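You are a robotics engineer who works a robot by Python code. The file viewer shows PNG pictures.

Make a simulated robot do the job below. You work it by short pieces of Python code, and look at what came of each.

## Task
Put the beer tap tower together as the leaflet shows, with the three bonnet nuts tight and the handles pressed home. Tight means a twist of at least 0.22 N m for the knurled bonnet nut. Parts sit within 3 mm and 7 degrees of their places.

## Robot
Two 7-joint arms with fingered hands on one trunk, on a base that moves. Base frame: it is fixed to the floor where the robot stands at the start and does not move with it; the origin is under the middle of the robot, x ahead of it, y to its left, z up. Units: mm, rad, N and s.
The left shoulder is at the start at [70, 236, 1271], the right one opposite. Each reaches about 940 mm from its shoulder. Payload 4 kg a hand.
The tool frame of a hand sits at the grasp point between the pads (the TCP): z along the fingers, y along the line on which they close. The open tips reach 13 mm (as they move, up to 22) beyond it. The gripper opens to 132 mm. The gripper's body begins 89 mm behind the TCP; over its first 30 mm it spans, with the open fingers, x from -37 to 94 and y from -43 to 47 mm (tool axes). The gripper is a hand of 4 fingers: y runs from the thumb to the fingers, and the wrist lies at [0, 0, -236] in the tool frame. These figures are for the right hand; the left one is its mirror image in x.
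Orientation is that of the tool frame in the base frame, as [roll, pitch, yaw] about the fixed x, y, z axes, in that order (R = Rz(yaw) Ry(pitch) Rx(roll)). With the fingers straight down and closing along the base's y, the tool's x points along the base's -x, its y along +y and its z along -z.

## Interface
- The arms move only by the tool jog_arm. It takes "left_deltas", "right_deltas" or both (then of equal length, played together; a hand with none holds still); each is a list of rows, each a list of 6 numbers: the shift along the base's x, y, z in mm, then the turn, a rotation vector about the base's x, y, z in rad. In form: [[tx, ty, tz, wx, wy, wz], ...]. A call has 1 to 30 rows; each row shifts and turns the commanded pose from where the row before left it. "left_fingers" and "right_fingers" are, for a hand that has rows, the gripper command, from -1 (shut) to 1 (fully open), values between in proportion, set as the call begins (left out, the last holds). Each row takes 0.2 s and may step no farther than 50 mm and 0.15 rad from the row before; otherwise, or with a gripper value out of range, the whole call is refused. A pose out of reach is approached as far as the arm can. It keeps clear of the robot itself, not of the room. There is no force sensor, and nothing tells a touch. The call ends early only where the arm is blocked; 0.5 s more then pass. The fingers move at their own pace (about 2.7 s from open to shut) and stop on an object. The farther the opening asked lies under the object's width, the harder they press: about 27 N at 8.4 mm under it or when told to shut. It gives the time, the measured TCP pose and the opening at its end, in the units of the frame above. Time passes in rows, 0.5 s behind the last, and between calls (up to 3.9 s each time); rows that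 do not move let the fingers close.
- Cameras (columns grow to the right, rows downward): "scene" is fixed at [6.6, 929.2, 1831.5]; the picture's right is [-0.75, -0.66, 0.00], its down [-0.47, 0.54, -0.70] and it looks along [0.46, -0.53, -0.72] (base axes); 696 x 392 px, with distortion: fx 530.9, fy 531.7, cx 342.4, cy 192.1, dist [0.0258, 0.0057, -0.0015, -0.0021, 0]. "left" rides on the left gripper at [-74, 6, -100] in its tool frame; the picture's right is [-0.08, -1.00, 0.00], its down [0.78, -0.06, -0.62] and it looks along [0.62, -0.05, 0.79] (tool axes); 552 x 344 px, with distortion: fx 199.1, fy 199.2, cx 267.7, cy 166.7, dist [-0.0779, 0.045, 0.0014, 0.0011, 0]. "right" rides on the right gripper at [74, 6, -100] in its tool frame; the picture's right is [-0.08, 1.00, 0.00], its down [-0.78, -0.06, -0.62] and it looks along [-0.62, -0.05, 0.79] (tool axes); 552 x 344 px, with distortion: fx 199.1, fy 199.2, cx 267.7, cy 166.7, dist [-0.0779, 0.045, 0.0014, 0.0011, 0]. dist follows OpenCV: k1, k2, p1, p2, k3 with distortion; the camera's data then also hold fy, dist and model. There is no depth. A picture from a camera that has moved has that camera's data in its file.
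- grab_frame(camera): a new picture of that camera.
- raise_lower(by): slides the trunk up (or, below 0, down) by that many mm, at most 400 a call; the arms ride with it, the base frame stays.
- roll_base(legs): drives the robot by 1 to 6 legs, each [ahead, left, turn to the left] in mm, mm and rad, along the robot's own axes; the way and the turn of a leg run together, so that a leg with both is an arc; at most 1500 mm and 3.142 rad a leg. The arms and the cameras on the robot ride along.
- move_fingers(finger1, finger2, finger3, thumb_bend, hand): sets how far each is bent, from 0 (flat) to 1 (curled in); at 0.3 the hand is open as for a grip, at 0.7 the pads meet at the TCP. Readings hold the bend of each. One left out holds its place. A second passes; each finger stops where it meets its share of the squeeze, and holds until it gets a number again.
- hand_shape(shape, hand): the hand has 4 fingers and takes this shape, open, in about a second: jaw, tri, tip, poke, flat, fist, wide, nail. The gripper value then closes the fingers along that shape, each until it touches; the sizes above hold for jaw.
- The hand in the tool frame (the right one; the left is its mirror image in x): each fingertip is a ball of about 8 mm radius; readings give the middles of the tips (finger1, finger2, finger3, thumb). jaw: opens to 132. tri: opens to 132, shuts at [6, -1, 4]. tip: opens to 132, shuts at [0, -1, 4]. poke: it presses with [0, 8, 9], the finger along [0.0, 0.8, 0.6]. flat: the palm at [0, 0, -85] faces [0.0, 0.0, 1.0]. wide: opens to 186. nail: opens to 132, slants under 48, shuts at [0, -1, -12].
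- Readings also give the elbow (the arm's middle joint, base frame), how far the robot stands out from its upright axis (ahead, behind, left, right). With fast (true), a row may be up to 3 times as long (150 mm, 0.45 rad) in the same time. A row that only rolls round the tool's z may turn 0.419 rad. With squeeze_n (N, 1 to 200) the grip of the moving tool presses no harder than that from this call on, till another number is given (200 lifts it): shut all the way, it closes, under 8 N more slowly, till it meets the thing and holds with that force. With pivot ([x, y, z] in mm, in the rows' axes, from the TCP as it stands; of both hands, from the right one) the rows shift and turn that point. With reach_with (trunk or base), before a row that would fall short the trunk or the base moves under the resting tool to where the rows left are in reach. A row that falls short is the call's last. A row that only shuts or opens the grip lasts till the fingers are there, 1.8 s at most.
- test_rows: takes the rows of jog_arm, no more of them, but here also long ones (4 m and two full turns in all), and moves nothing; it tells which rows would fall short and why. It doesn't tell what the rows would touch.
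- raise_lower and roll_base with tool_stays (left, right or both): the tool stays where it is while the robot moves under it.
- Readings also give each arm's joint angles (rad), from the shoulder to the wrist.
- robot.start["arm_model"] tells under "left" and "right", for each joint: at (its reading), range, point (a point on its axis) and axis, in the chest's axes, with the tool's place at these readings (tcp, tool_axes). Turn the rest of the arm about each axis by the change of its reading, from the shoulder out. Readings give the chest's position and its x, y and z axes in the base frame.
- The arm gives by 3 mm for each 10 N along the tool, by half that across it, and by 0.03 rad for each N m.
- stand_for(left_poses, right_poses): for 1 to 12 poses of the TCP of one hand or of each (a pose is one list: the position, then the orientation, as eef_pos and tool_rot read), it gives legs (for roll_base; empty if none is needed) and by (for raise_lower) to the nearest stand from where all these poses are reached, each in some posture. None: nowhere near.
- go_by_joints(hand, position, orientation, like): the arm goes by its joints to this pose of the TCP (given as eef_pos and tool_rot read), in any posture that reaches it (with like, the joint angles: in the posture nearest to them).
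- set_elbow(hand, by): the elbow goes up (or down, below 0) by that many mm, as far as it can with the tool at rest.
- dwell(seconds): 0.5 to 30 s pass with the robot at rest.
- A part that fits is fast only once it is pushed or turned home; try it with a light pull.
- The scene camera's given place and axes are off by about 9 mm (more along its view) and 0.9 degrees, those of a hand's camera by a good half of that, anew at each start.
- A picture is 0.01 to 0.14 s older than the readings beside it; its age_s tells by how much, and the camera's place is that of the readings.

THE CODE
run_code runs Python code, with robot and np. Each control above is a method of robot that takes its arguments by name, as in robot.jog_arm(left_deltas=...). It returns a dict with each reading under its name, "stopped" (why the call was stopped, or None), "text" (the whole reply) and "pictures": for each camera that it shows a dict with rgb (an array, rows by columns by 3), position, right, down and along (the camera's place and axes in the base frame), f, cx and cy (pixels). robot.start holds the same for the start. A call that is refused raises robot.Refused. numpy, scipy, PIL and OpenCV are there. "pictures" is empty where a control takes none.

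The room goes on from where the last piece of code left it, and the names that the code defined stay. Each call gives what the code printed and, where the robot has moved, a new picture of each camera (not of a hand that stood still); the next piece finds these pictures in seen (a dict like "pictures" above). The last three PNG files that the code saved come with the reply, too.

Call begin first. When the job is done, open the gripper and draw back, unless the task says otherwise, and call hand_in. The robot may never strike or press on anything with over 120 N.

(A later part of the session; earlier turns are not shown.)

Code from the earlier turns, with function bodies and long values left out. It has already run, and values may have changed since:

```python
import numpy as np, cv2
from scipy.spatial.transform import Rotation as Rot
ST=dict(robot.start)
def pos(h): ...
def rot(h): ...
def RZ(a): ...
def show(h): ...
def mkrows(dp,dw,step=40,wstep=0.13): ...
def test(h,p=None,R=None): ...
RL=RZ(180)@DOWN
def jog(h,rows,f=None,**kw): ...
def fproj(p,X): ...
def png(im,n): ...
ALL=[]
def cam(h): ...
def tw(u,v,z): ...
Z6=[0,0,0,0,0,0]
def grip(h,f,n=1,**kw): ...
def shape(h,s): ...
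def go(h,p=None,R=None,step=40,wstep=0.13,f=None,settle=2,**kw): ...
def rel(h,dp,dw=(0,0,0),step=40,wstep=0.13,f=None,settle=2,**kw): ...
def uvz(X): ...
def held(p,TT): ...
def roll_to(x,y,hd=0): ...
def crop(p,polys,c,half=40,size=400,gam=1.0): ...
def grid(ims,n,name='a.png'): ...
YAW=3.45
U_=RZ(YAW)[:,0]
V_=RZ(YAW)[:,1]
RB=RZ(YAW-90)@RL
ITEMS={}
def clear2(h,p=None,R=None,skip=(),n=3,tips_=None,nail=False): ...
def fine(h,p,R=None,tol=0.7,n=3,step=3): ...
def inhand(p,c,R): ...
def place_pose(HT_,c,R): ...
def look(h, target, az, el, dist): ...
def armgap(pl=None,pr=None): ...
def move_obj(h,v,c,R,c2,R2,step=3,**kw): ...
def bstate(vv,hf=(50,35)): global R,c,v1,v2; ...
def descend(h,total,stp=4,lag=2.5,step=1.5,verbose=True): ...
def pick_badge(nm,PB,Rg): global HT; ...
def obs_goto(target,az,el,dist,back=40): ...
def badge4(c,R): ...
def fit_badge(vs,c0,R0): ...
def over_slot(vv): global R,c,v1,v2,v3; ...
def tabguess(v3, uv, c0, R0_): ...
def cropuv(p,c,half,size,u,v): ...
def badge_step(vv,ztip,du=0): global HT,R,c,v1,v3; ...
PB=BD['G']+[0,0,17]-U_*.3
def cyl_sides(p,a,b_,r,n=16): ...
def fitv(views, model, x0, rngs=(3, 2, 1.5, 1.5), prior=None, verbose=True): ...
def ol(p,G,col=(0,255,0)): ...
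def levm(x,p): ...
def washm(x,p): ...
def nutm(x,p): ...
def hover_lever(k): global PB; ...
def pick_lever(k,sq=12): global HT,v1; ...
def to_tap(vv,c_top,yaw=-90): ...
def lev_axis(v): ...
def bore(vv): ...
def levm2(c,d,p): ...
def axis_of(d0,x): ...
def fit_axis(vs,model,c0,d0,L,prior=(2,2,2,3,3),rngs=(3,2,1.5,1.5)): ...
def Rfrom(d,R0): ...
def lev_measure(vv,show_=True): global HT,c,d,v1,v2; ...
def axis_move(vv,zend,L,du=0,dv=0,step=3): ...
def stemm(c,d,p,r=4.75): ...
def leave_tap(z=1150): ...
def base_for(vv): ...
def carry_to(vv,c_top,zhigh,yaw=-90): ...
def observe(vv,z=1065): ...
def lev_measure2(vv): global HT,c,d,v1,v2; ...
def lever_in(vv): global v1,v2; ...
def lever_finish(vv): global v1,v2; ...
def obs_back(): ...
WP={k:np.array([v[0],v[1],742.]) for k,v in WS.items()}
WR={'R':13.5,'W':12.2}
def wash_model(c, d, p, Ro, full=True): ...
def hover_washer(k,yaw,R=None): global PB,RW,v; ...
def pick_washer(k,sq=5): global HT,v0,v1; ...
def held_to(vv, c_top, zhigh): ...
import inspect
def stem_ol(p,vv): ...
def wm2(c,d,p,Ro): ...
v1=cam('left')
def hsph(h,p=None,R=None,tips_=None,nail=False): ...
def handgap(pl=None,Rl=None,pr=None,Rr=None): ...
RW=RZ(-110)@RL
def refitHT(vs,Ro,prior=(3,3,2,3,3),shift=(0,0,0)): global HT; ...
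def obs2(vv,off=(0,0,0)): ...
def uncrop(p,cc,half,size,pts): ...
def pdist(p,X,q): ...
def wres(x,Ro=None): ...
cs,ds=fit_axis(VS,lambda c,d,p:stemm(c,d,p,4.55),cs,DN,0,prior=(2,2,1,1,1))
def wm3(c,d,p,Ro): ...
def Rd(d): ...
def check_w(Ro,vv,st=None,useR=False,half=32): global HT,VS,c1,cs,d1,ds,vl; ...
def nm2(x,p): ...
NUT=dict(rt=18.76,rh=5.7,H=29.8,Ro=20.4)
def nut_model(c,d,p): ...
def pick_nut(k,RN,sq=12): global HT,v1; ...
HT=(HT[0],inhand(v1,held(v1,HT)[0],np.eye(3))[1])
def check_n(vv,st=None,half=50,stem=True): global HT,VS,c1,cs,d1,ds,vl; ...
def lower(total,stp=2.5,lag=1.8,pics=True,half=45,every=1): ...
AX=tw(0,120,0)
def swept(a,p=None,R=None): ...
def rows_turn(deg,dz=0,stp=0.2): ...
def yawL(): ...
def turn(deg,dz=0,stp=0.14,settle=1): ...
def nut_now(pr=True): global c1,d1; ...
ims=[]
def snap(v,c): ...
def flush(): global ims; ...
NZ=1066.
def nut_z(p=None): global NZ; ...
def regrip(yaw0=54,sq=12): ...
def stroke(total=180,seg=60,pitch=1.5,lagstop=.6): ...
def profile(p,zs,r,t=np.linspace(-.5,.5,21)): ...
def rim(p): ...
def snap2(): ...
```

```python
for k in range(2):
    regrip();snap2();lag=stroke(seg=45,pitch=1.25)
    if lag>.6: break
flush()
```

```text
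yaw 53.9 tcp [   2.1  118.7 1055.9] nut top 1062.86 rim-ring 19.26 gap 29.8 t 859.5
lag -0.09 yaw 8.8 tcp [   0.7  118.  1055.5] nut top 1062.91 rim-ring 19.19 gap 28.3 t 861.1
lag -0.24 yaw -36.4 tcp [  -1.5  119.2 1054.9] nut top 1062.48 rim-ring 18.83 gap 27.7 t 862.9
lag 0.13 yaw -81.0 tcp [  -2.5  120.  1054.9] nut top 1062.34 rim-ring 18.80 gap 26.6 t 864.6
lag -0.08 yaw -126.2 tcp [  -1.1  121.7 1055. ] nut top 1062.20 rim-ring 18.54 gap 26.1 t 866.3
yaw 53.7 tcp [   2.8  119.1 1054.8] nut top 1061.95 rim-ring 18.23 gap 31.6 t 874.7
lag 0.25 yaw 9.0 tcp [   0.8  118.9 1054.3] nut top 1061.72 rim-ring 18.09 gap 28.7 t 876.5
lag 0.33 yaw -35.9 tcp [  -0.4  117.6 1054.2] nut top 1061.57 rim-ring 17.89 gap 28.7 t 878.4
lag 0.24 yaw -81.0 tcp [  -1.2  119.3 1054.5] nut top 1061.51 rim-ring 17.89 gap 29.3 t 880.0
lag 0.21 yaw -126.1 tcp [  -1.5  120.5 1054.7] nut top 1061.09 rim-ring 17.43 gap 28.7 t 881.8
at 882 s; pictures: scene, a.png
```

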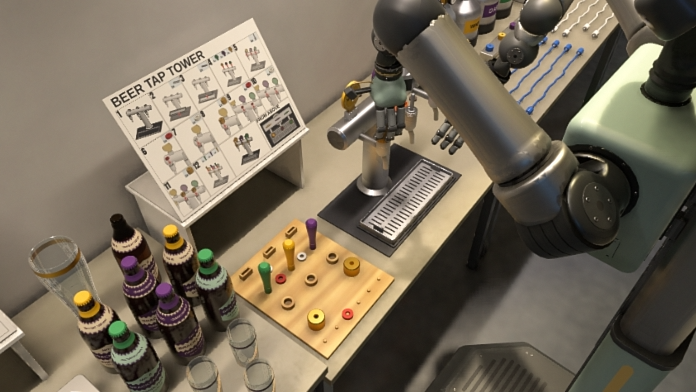

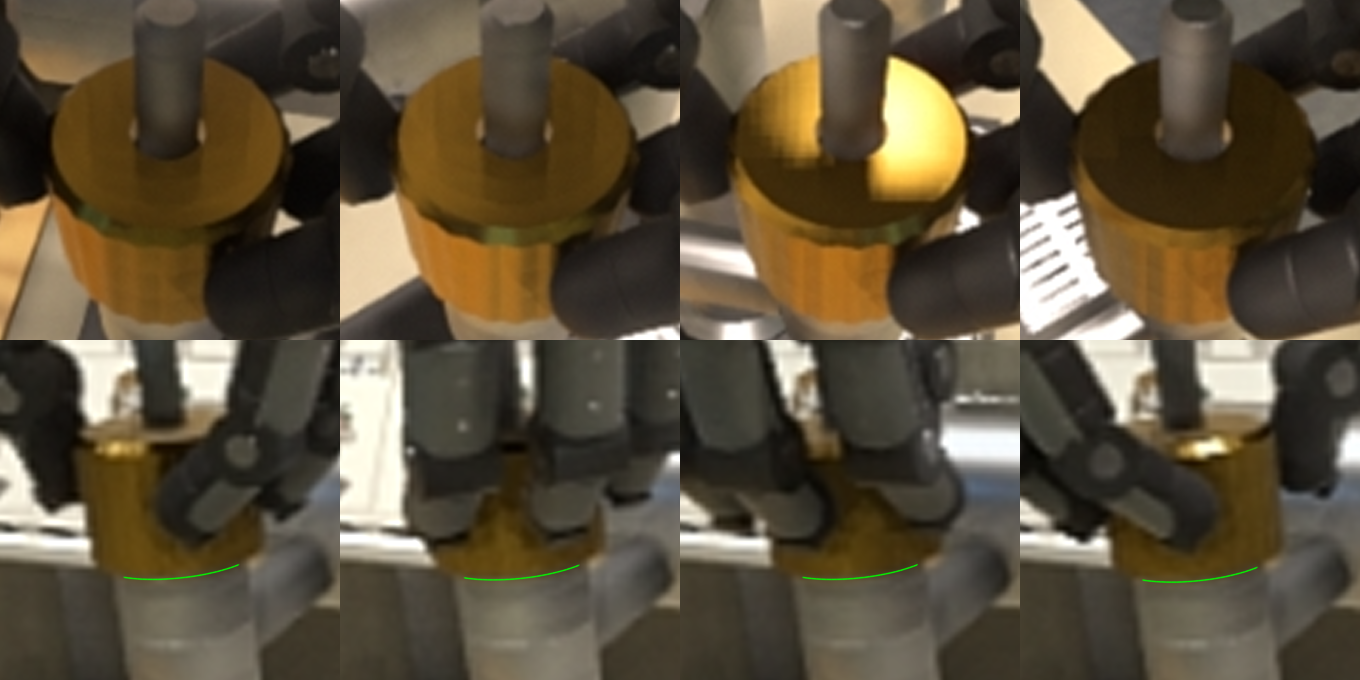

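```python
for k in range(2):
    regrip();snap2();lag=stroke(seg=30,pitch=1.4,lagstop=.55)
    if lag>.55: break
flush()
```

```text
yaw 54.2 tcp [   1.1  119.9 1054.9] nut top 1061.34 rim-ring 17.69 gap 32.2 t 890.2
lag -0.42 yaw 23.8 tcp [   1.2  119.  1053.9] nut top 1061.06 rim-ring 17.50 gap 26.8 t 891.7
lag -0.33 yaw -6.1 tcp [   0.4  119.4 1053.8] nut top 1061.04 rim-ring 17.64 gap 27.1 t 892.9
lag -0.36 yaw -36.2 tcp [  -1.2  118.6 1054.3] nut top 1060.98 rim-ring 17.46 gap 27.1 t 894.1
lag -0.15 yaw -65.9 tcp [  -1.9  118.8 1053.9] nut top 1060.88 rim-ring 17.41 gap 26.5 t 895.5
lag -0.29 yaw -96.1 tcp [  -2.4  121.2 1053.2] nut top 1060.69 rim-ring 17.12 gap 26.5 t 897.0
lag -0.25 yaw -126.1 tcp [  -2.   121.5 1053.3] nut top 1060.57 rim-ring 17.08 gap 27.3 t 898.2
yaw 54.3 tcp [   2.2  119.3 1053.2] nut top 1060.56 rim-ring 17.09 gap 30.2 t 906.7
lag 0.21 yaw 24.5 tcp [   0.7  118.5 1053.6] nut top 1060.22 rim-ring 17.10 gap 27.2 t 907.9
lag 0.36 yaw -5.4 tcp [   0.3  118.6 1053.2] nut top 1060.22 rim-ring 17.09 gap 27.5 t 909.1
lag 0.39 yaw -35.4 tcp [  -1.3  118.5 1052.9] nut top 1060.14 rim-ring 17.00 gap 27.7 t 910.3
lag 0.42 yaw -65.3 tcp [  -1.3  119.7 1053.4] nut top 1060.28 rim-ring 17.03 gap 27.6 t 911.5
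lag 0.29 yaw -95.5 tcp [  -3.   119.3 1053.8] nut top 1060.19 rim-ring 16.99 gap 26.4 t 912.7
lag 0.55 yaw -125.2 tcp [  -2.4  121.6 1053.6] nut top 1060.52 rim-ring 17.02 gap 25.8 t 913.9
at 914 s; pictures: scene, a.png
```

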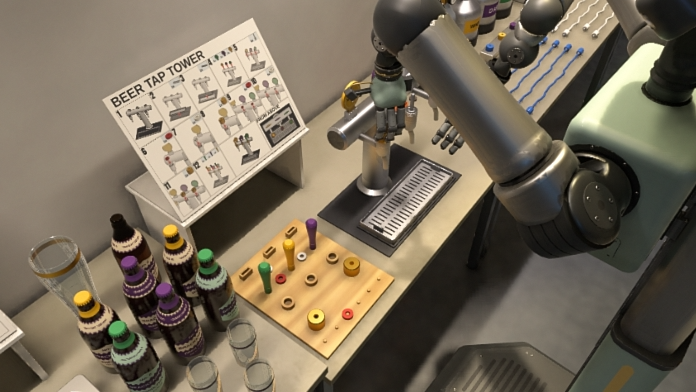

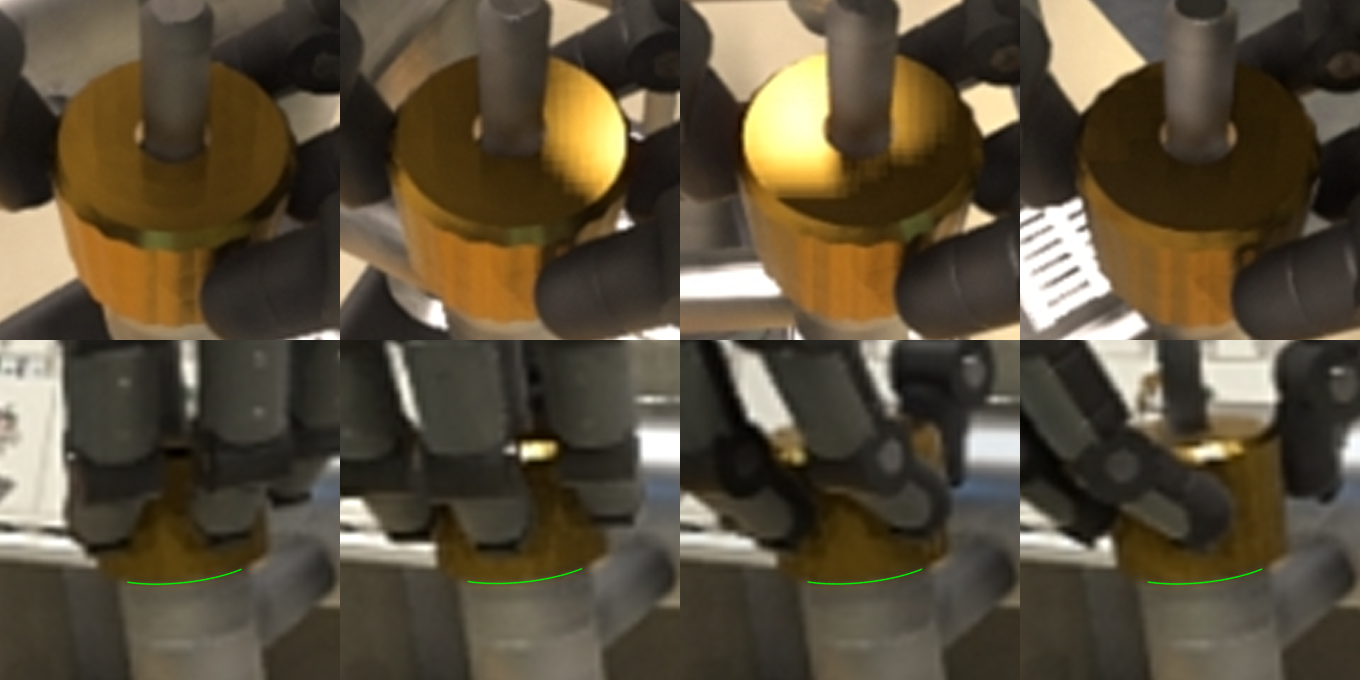

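```python
def torque_test(sq=18,yaw0=20,n=12):
    regrip(yaw0,sq);snap2();y0=yawL();cmd=0;L=[];F=[]
    for i in range(n):
        jog('left',rows_turn(-5)+[Z6]*0,pivot=[float(t) for t in np.r_[(AX-pos('left'))[:2],0]]);cmd-=5;L.append(yawL()-(y0+cmd))
    snap2();print(ST['left_fingertips'])
    grip('left',-0.17,3)
    for i in range(8):
        s=5 if i%2 else -5
        jog('left',rows_turn(s));cmd+=s;F.append(yawL()-(y0+cmd))
    snap2();print('loaded',np.round(L,2).tolist(),'free',np.round(F,2).tolist())
    dl=np.mean(L[-7:])-np.mean(F);print('give %.2f deg -> %.2f N m'%(dl,np.radians(dl)/.03))
torque_test();flush()
```

```text
yaw 19.8 tcp [   1.   118.3 1054. ] nut top 1060.71 rim-ring 16.92 gap 29.9 t 921.8
yaw -39.0 tcp [  -0.7  119.  1052.8] nut top 1061.78 rim-ring 16.94 gap 26.7 t 929.5
[[-23.8, 13.0, 4.3], [-0.4, 24.0, 5.2], [23.5, 11.5, 7.8], [-0.2, -27.5, 2.9]]
yaw -40.0 tcp [   0.9  117.6 1052.1] nut top 1060.22 rim-ring 8.55 gap 55.8 t 936.1
loaded [0.07, 0.6, 1.02, 0.92, 0.82, 0.89, 0.74, 0.52, 1.11, 1.07, 0.86, 1.21] free [-0.03, 0.36, -0.03, 0.36, 0.03, 0.07, 0.03, 0.24]
give 0.79 deg -> 0.46 N m
at 936 s; pictures: scene, left, a.png
```

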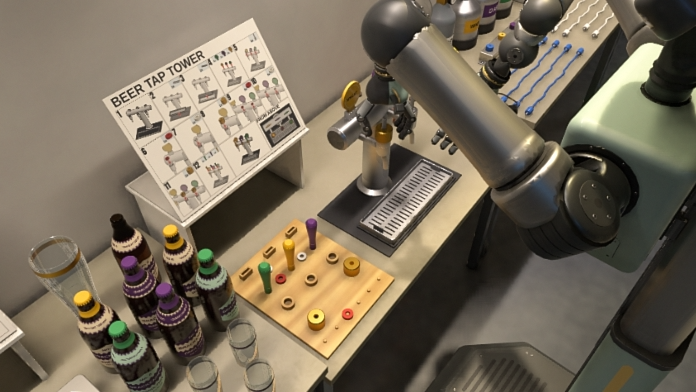

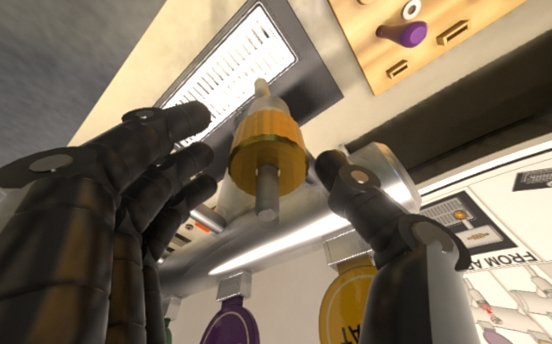

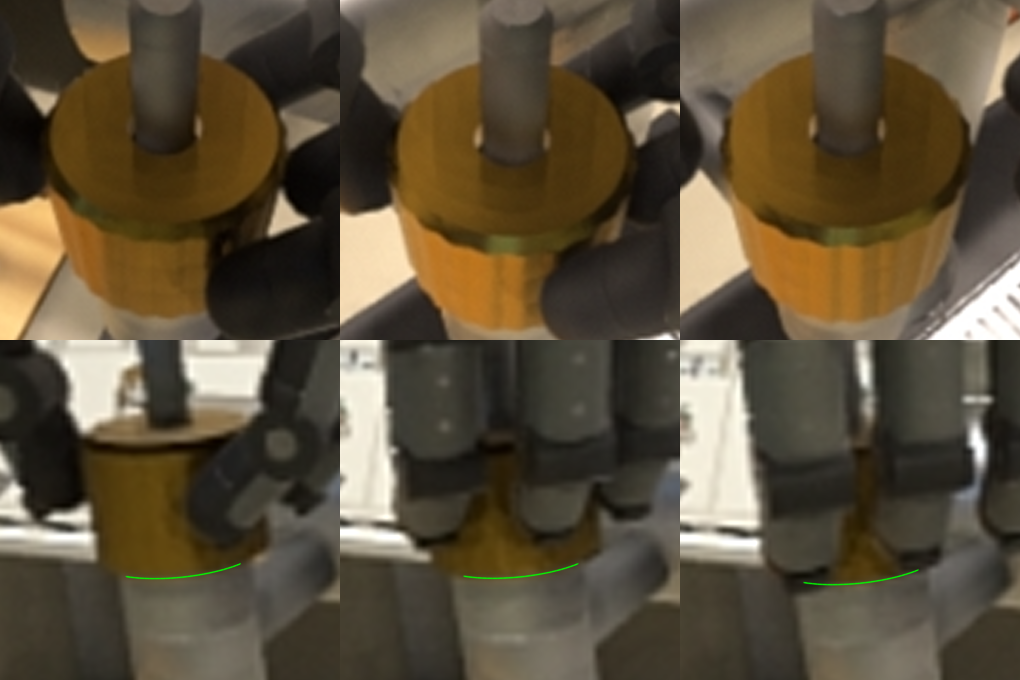

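```python
rel('left',[0,0,70],step=12,settle=0)
leave_tap(1160)
ITEMS['nutL']=[(tw(0,120,1040),tw(0,120,1050),21)]
shape('left','nail');grip('left',-0.45,2,squeeze_n=5);print(ST['left_fingertips'],ST['left_finger_gap'])
print([(y,clear2('left',np.r_[WP['R1'][:2],728],RZ(y)@RL,skip=('R1',),n=1,nail=True)[0]) for y in range(-135,31,15)])
```

```text
[[-23.3, 102.4, -13.1], [0.4, 25.9, -11.4], [23.3, 103.2, -13.0], [0.1, -28.5, -12.1]] 37.2
[(-135, (41, 'f4', 'nut2')), (-120, (45, 'cam', 'nut0')), (-105, (44, 'f4', 'nut0')), (-90, (34, 'f4', 'nut0')), (-75, (20, 'f4', 'nut0')), (-60, (7, 'f4', 'nut0')), (-45, (-5, 'f4', 'nut0')), (-30, (-8, 'f4', 'nut0')), (-15, (0, 'f4', 'nut0')), (0, (12, 'f4', 'nut0')), (15, (2, 'f3', 'nut2')), (30, (-1, 'f3', 'nut2'))]
at 944 s; pictures: scene, left
```

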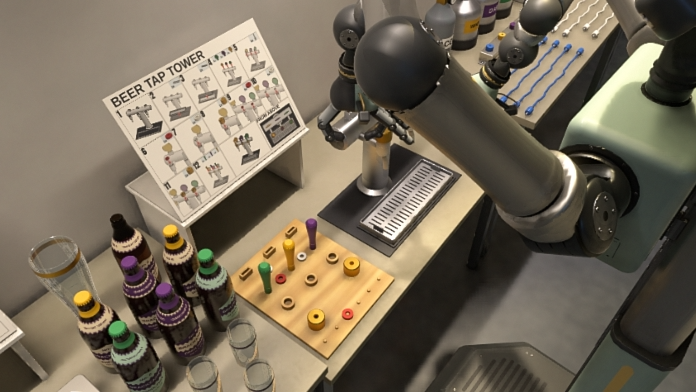

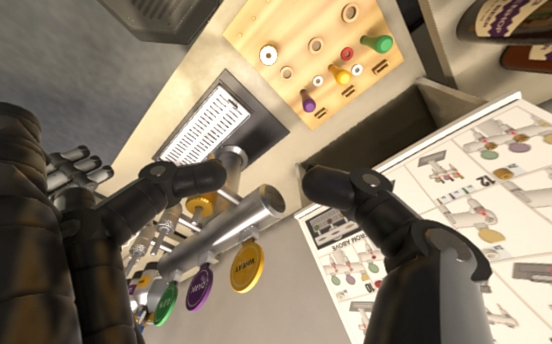

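```python
go('left',[470,370,1000],RZ(-100)@RL,step=35,settle=0)
print(clear2('right',pos('right')+[0,-120,0]))
roll_to(20,-13,0)
obs2(0,(0,-10,0));show('right')
test('left',np.r_[WP['R1'][:2],728],RZ(-100)@RL)
go('left',[450,400,900],RZ(-100)@RL,step=35,settle=0)
hover_washer('R1',-100);show('left')
```

```text
[(77, 'f4', 'tapR'), (86, 'f4', 'stemR'), (92, 'f4', 'shankR')]
base [19.3, -15.7, -0.006]
pred gap (223, 'palm', 'f3') [(76, 'f4', 'tapR')]
(225, 'palm', 'f3')
right pos [ 467.3  -99.8 1057.8] rot [-179.7   28.  -152.3] gap 131.8 q [1.991, 0.668, -1.735, 2.457, -1.257, -0.194, 1.309] elb [360.9, -442.4, 1387.0] t 950.0
every row is in reach
left fingertips at the last pose, as now bent (base frame): [[340.0, 452.0, 741.0], [412.0, 416.0, 739.0], [332.0, 407.0, 741.0], [465.0, 407.0, 740.0]]
fit [437.3, 412.34] n 95 med 0.16
shift [-0.5 -0.5]
left pos [437.9 411.1 754.5] rot [-179.9   -0.1  -99.8] gap 37.1 q [1.527, 1.187, -2.189, 1.78, -0.922, -0.147, -1.192] elb [245.7, 533.5, 1241.5] t 957.1
at 957 s; pictures: scene, right, left, a.png
```

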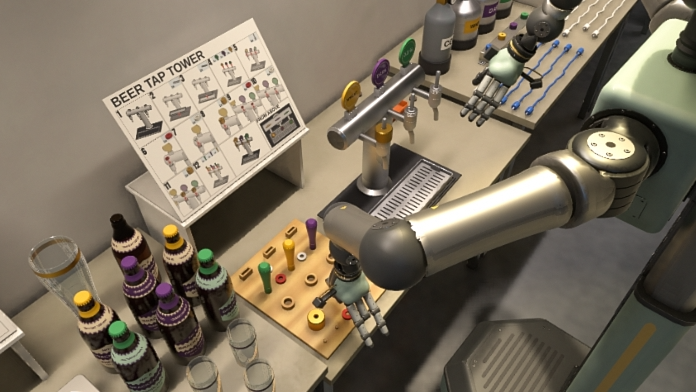

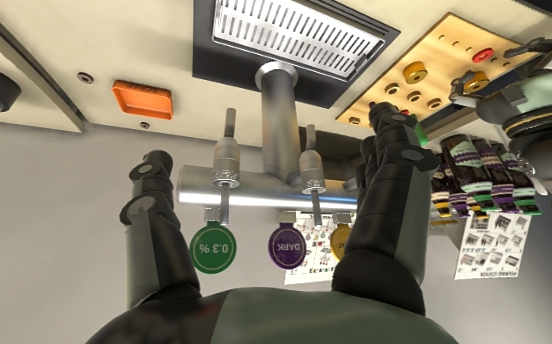

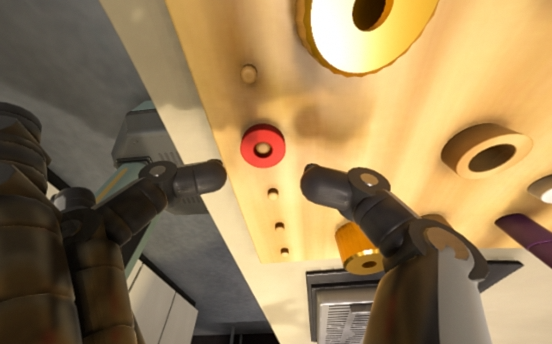

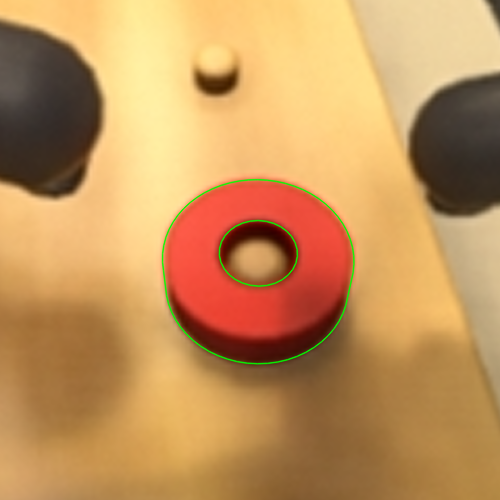

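```python
def pick_washer(k,sq=3.5):
    global HT,v0,v1
    fine('left',PB+[0,0,4],RW,tol=.6,step=6)
    v=cam('left');z0=v['tp'][2];d=0;log=[]
    while d<12:
        rel('left',[0,0,-1.5],step=1.5,settle=1);d+=1.5;v=cam('left');l=v['tp'][2]-(z0-d);log.append((round(float(v['tp'][2]),1),round(float(l),1)))
        if l>2.0 and z0-d<PB[2]-4: break
    print(log);v0=v
    grip('left',-1,3,squeeze_n=sq);show('left');print(ST['left_fingertips'])
    vv=cam('left');HT=inhand(vv,WP[k],np.eye(3))
    rel('left',[0,0,26],step=8);v1=cam('left');show('left');print(ST['left_fingertips'])
    c,R=held(v1,HT);Ro=WR[k[0]];ft=np.array(ST['left_fingertips']);c=c+v1['tR']@[0,(ft[1,1]+ft[3,1])/2+.8-HT[0][1],0]
    c1,d1=fit_axis([v1],lambda c,d,p:wm3(c,d,p,Ro),c,-R[:,2],8,prior=(3,3,3,6,6),rngs=(3,3,2,2,1.5,1.5));HT=inhand(v1,c1,Rd(d1));print('HT',HT[0])
    grid([crop(p,ol(p,wash_model(c1,d1,p,Ro)) if p is v1 else [],held(p,HT)[0],45,450) for p in(v0,vv,v1)],3)
pick_washer('R1')
```

```text
[(734.9, 0.5), (733.9, 1.0), (732.5, 1.1), (731.3, 1.4), (729.7, 1.3), (729.5, 2.6)]
left pos [436.9 412.4 729.1] rot [-179.9    0.2 -100. ] gap 23.7 q [1.461, 1.15, -2.194, 1.73, -0.857, -0.155, -1.204] elb [256.0, 524.6, 1230.0] t 964.0
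[[-23.3, 101.9, -11.8], [0.3, 17.6, -11.6], [23.5, 102.4, -11.6], [-0.3, -22.3, -12.8]]
left pos [436.2 411.1 754.1] rot [-179.9    0.1 -100. ] gap 21.7 q [1.513, 1.19, -2.171, 1.782, -0.929, -0.155, -1.192] elb [241.6, 533.1, 1240.9] t 965.4
[[-23.5, 88.9, -0.7], [-0.3, 16.8, -10.1], [22.9, 89.2, -2.1], [-0.2, -23.9, -12.0]]
fit [-0.22, 0.49, -0.99, -2.44, -1.75] n 113 med 0.14
end [-108.4  400.9  758.1] tilt u,v [-2.6 -1.6]
HT [ -0.1  -2.4 -11.8]
at 965 s; pictures: scene, left, a.png
```

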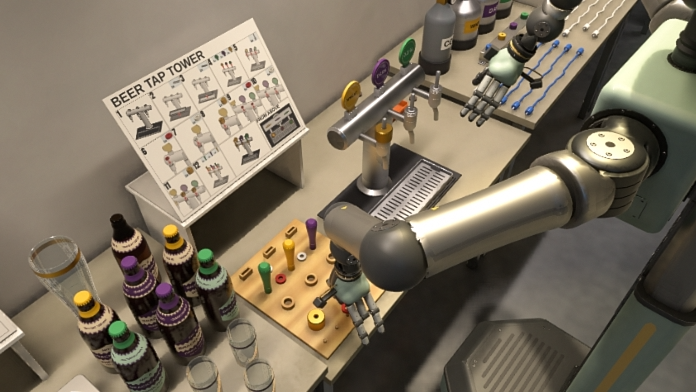

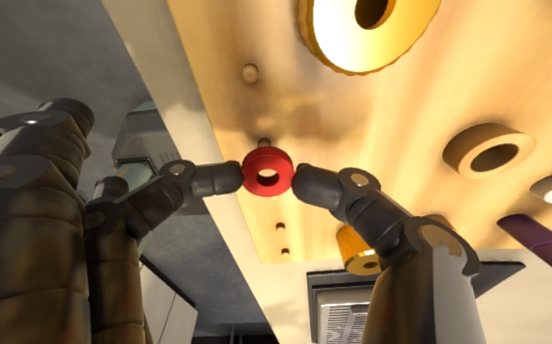

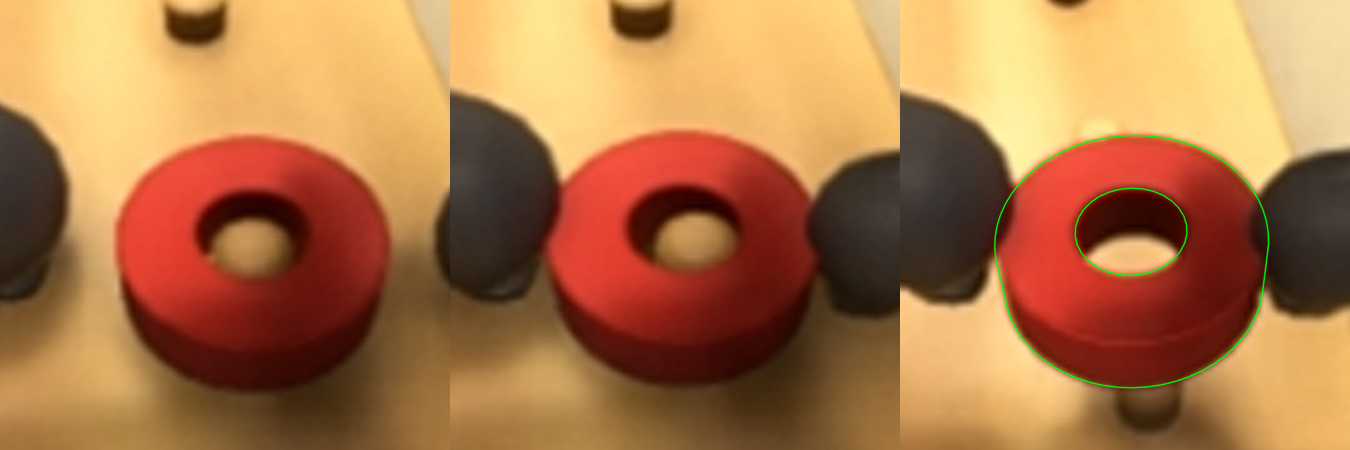

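```python
ITEMS.pop('R1')
def carry_to(vv,c_top,zhigh,via=True):
    Rh=HT[1].T;yaw0=np.degrees(np.arctan2(*(Rh@[1,0,0])[[1,0]]))
    p,R=place_pose(HT,c_top,RZ(YAW-90-yaw0));print('pred',handgap(p,R))
    P=[np.r_[pos('left')[:2],900],[500,320,980],[515,290,zhigh],np.r_[p[:2],zhigh]]
    rows=[];q=pos('left');dw=Rot.from_matrix(R@rot('left').T).as_rotvec()
    for i,t in enumerate(P):
        rows+=mkrows(np.array(t,float)-q,dw if i==2 else np.zeros(3),30 if i==0 else 42,.12);q=np.array(t,float)
    jog('left',rows);go('left',p,R,step=14);show('left');print(armgap())
carry_to(0,tw(0,0,1103),1160)
check_w(13.5,0)
```

```text
pred (23, 'f3', 'f3')
left pos [ 568.2   17.4 1090.8] rot [-177.7    1.9  -86.6] gap 21.0 q [2.231, 0.129, -2.096, 1.587, -1.171, 0.599, -0.106] elb [377.3, 235.5, 1466.3] t 972.2
(22, 'f3', 'f3')
fit [0.27, -0.16, -0.75, -0.09, -0.66] n 113 med 0.15
end [  -0.9   -0.4 1093.6] tilt u,v [-0. -1.]
fit [-1.62, -1.56] n 69 med 0.21
stem top [  -2.2   -1.5 1087. ] washer end - stem [1.3 1.1 6.6]
at 972 s; pictures: scene, left, a.png
```

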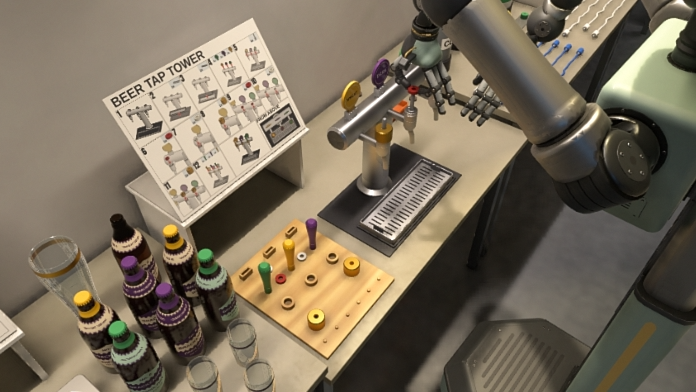

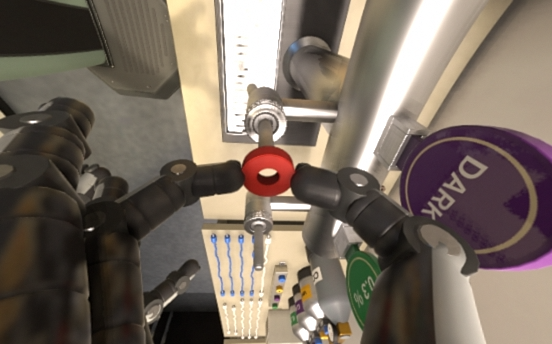

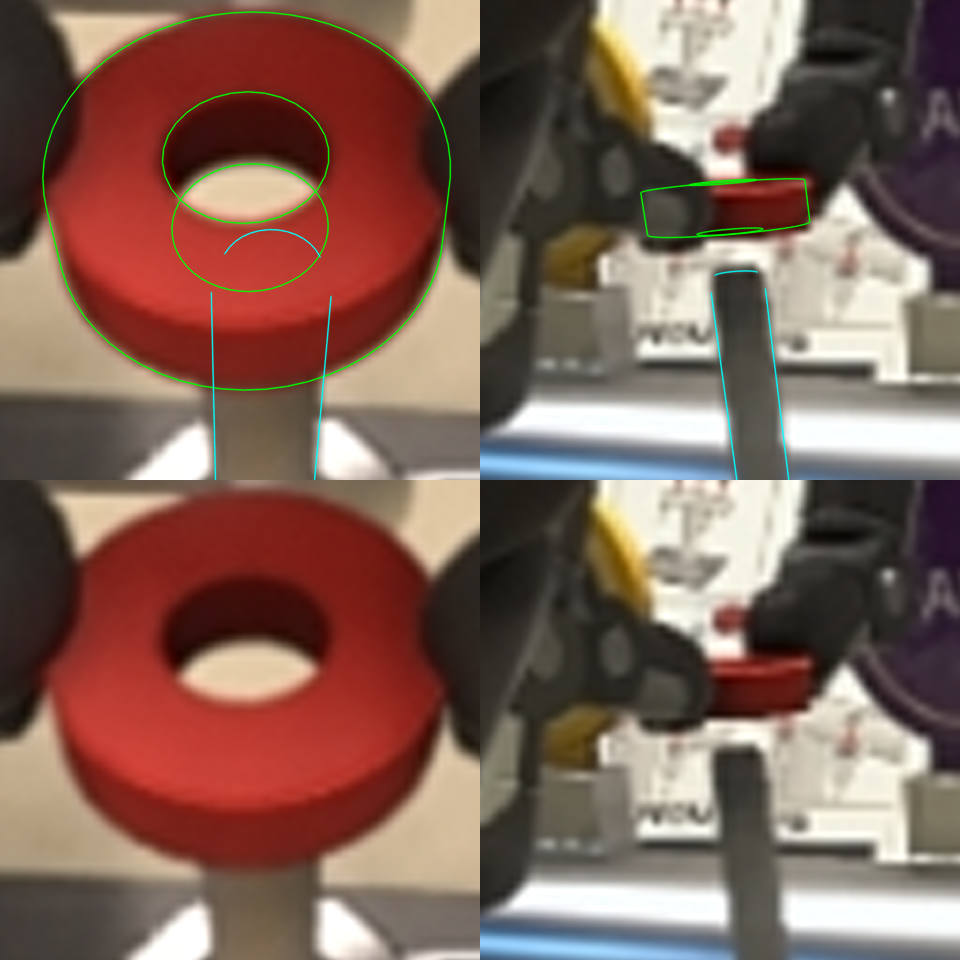

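```python
src=inspect.getsource(check_w).replace('4.55','4.8');exec(src)
rel('left',-U_*.9-V_*.8+[0,0,-4.3],step=2)
check_w(13.5,0,st=cs)
```

```text
fit [-0.01, -0.04, -0.08, -0.06, -0.04] n 113 med 0.14
end [  -1.4   -1.  1090.7] tilt u,v [-0.1 -1. ]
fit [1.12, 0.61] n 67 med 0.14
stem top [  -1.1   -0.9 1087. ] washer end - stem [-0.4 -0.1  3.7]
at 973 s; pictures: scene, a.png
```

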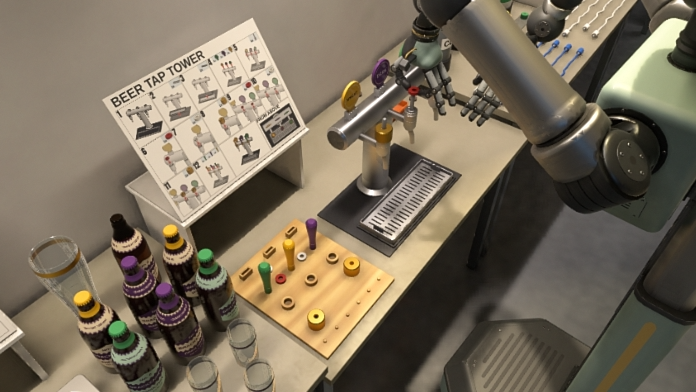

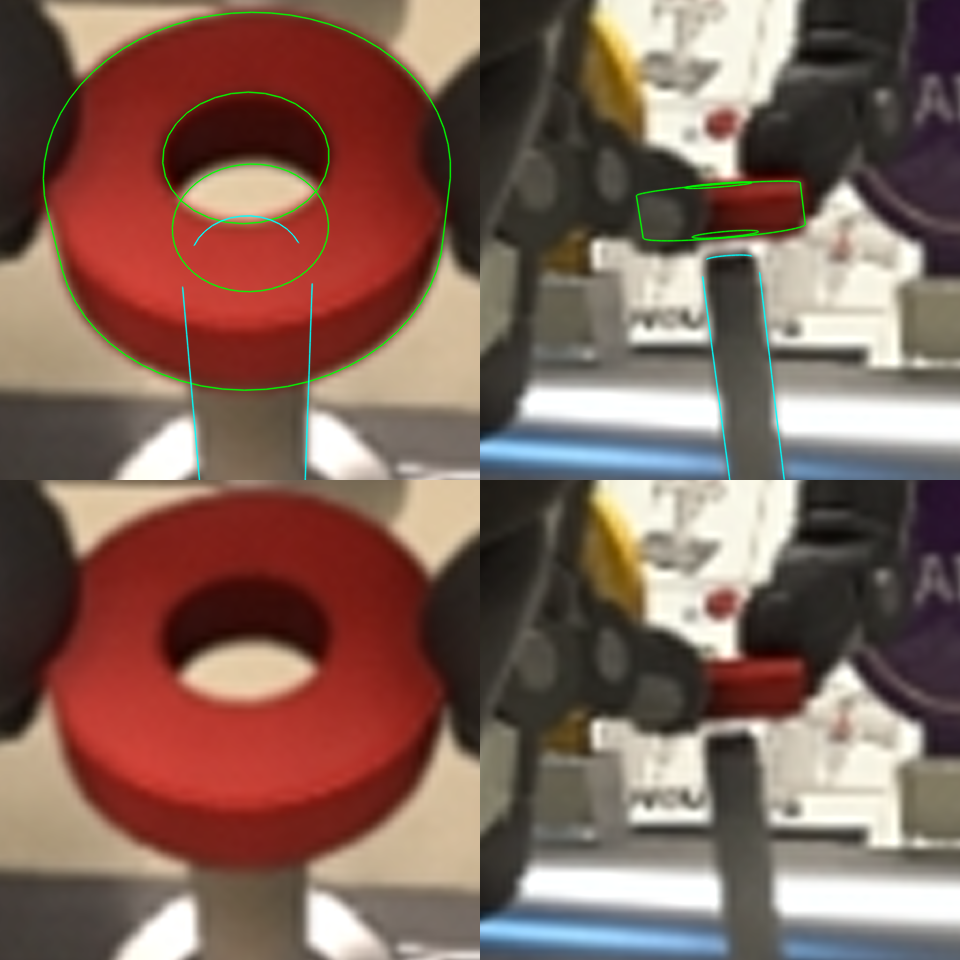

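```python
rel('left',U_*.3,step=1,settle=0)
lower(11,stp=2.2,lag=1.8,half=32);print(armgap(),ST['left_finger_gap'])
```

```text
[(1097.6, 0.4), (1095.8, 0.7), (1092.4, -0.5), (1090.0, -0.6), (1087.7, -0.7)] [  -1.3   -0.5 1087.7]
(16, 'f3', 'f3') 21.0
at 978 s; pictures: scene, left, a.png
```

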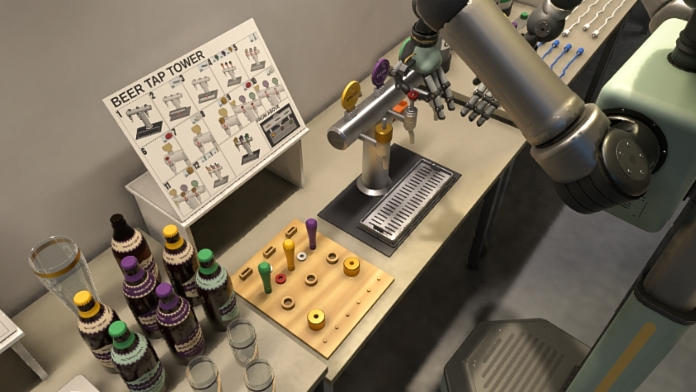

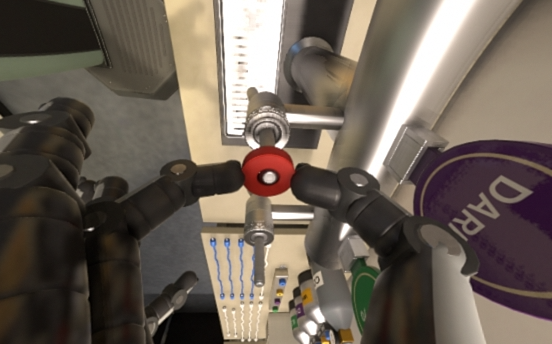

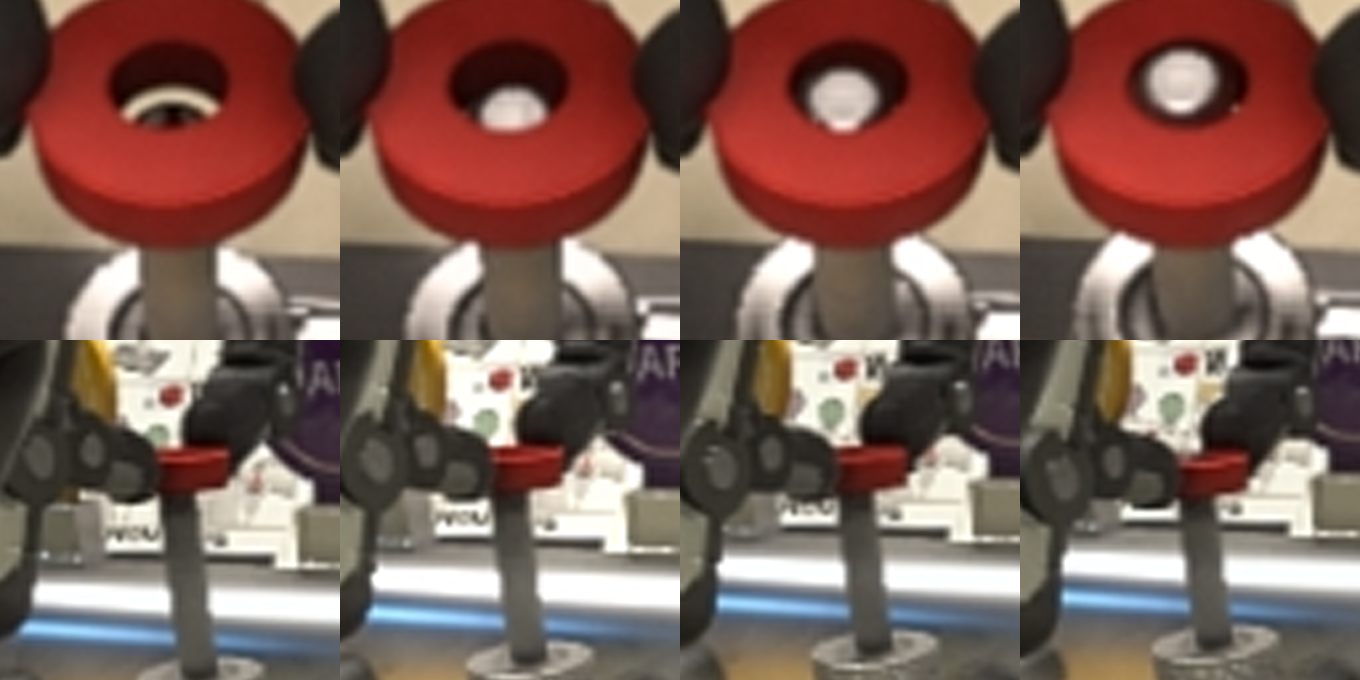

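```python
def finish_washer(vv,ztop):
    rel('right',[5,-40,-5],step=20,settle=0);print(handgap(pos('left')-[0,0,42]))
    v=cam('left');c,R=held(v,HT)
    move_obj('left',v,c,R,tw(-.2,vv,ztop+4),R,step=3)
    v=cam('left');c,R=held(v,HT);print(uvz(c))
    move_obj('left',v,c,R,tw(0,vv,ztop+1.2),R,step=1.5)
    a=cam('left');print(uvz(held(a,HT)[0]))
    grip('left',-0.45,4);b=cam('left')
    rel('left',[0,0,65],step=12,settle=0);go('left',tw(0,vv+5,1160),RB,step=20)
    obs2(vv,(0,-10,0));cc=[cam('left'),cam('right')]
    grid([crop(p,[],tw(0,vv,1050),45,340) for p in [a,b]+cc],4)
finish_washer(0,1048.1)
```

```text
(44, 'f3', 'f3')
[   0.1   -0.4 1051.9]
[   0.    -0.5 1049.3]
pred gap (59, 'f3', 'f3') [(76, 'f4', 'tapR')]
(58, 'f3', 'f3')
at 989 s; pictures: scene, right, left, a.png
```

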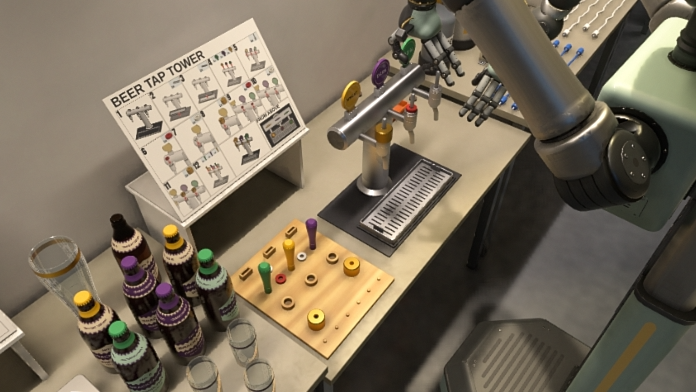

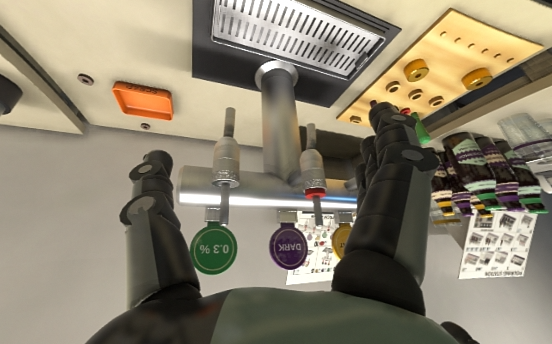

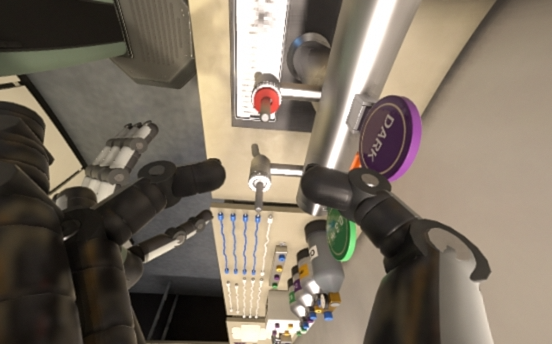

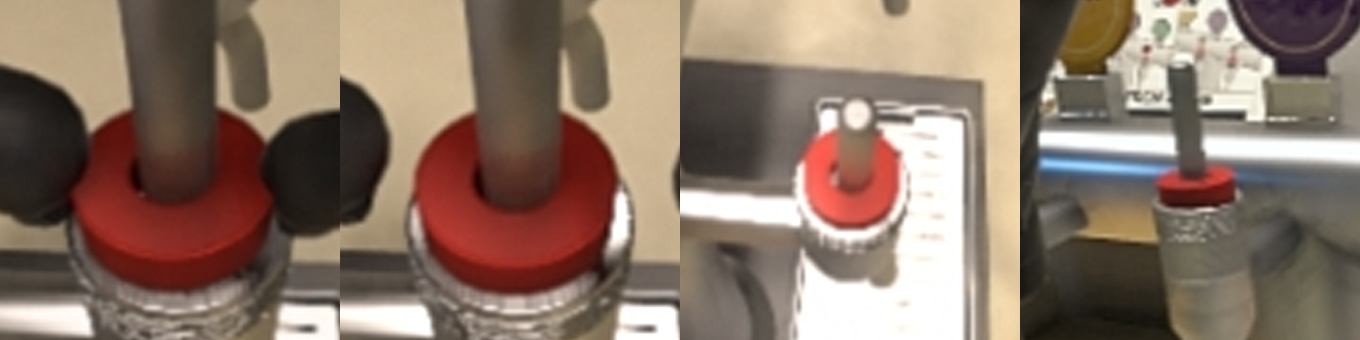

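```python
rel('right',[-10,-40,-5],step=25,settle=0)
go('left',[510,200,1160],RZ(-45)@RL,settle=0)
go('left',[480,300,1100],RZ(-20)@RL,settle=0)
roll_to(20,110,0)
print({k:[(np.round(a),np.round(b_),r) for a,b_,r in v] for k,v in ITEMS.items() if k[0] in 'hr'})
HV=[]
for az,el,dist in [(0,40,250),(-35,42,240),(30,45,250)]:
    p,R=look('left',[632,402,770],az,el,dist);print(p,clear2('left',p,R,nail=True,n=2))
```

```text
base [23.6, 110.4, -0.006]
{'hY': [(array([632., 402., 735.]), array([632., 402., 800.]), 10), (array([632., 402., 805.]), array([632., 402., 823.]), 14)], 'hP': [(array([637., 316., 735.]), array([637., 316., 800.]), 10), (array([637., 316., 805.]), array([637., 316., 823.]), 14)], 'hG': [(array([628., 489., 735.]), array([628., 489., 800.]), 10), (array([628., 489., 805.]), array([628., 489., 823.]), 14)], 'ring0': [(array([573., 484., 742.]), array([570., 491., 742.]), 6), (array([570., 491., 742.]), array([563., 494., 742.]), 6), (array([563., 494., 742.]), array([556., 491., 742.]), 6), (array([556., 491., 742.]), array([553., 483., 742.]), 6), (array([553., 484., 742.]), array([556., 476., 742.]), 6), (array([556., 476., 742.]), array([563., 474., 742.]), 6), (array([563., 474., 742.]), array([570., 477., 742.]), 6), (array([570., 476., 742.]), array([573., 484., 742.]), 6)], 'ring1': [(array([578., 399., 742.]), array([575., 406., 742.]), 6), (array([575., 406., 742.]), array([568., 409., 742.]), 6), (array([568., 409., 742.]), array([561., 406., 742.]), 6), (array([561., 406., 742.]), array([558., 399., 742.]), 6), (array([558., 399., 742.]), array([561., 392., 742.]), 6), (array([561., 392., 742.]), array([569., 389., 742.]), 6), (array([568., 389., 742.]), array([576., 392., 742.]), 6), (array([575., 392., 742.]), array([578., 399., 742.]), 6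)], 'ring2': [(array([583., 315., 742.]), array([580., 322., 742.]), 6), (array([580., 322., 742.]), array([573., 325., 742.]), 6), (array([573., 325., 742.]), array([566., 322., 742.]), 6), (array([566., 322., 742.]), array([563., 315., 742.]), 6), (array([563., 315., 742.]), array([566., 308., 742.]), 6), (array([566., 308., 742.]), array([573., 305., 742.]), 6), (array([573., 305., 742.]), array([580., 308., 742.]), 6), (array([580., 308., 742.]), array([583., 315., 742.]), 6)], 'holdY': [(array([713., 311., 738.]), array([712., 334., 738.]), 7), (array([713., 311., 745.]), array([712., 334., 745.]), 7)], 'holdG': [(array([708., 395., 738.]), array([707., 419., 738.]), 7), (array([708., 395., 745.]), array([707., 419., 745.]), 7)], 'holdP': [(array([703., 480., 738.]), array([702., 504., 738.]), 7), (array([703., 480., 745.]), array([702., 504., 745.]), 7)]}
[521.6 391.9 860.2] [(91, 'f3', 'hP'), (95, 'f1', 'nut2')]
[544.7 451.4 857.4] [(55, 'f4', 'hG'), (79, 'f4', 'bottle')]
[548.6 342.2 869.5] [(60, 'f3', 'hP'), (71, 'f2', 'hP')]
at 996 s; pictures: scene, right, left
```

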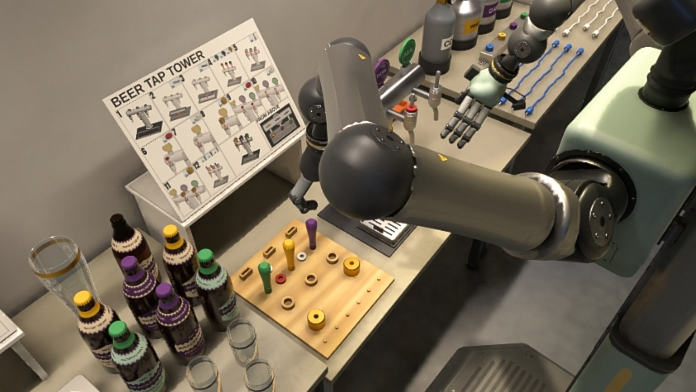

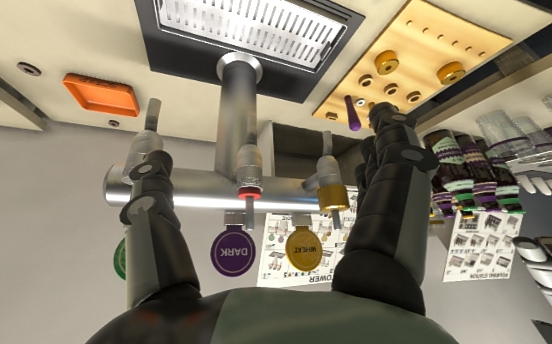

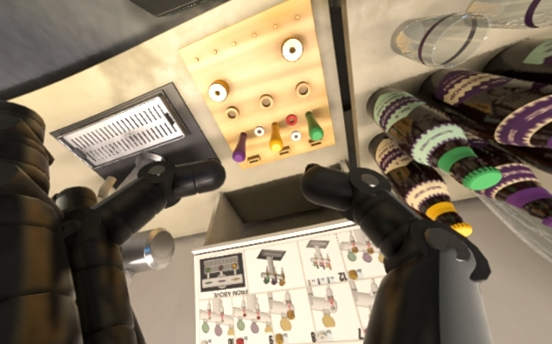

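```python
shape('left','jaw');grip('left',.6,2)
HV=[]
for az,el,dist in [(0,42,215),(-30,46,225),(30,48,230)]:
    p,R=look('left',[632,402,765],az,el,dist);cl=clear2('left',p,R,n=2);print(p,cl)
    if cl[0][0]>20:
        go('left',p,R,step=30,settle=3);HV.append(cam('left'))
grid([crop(p,[],[635,402,775],110,660) for p in HV[:2]],2,'a.png');png(crop(HV[-1],[],[635,402,775],110,660),'b.png')
```

```text
[550.7 393.6 835.6] [(45, 'f3', 'hP'), (56, 'f1', 'nut2')]
[555.6 435.8 848.3] [(25, 'f4', 'hG'), (72, 'f3', 'hY')]
[564.3 352.4 854.9] [(15, 'f3', 'hP'), (31, 'f2', 'hP')]
at 1004 s; pictures: scene, left, a.png, b.png
```

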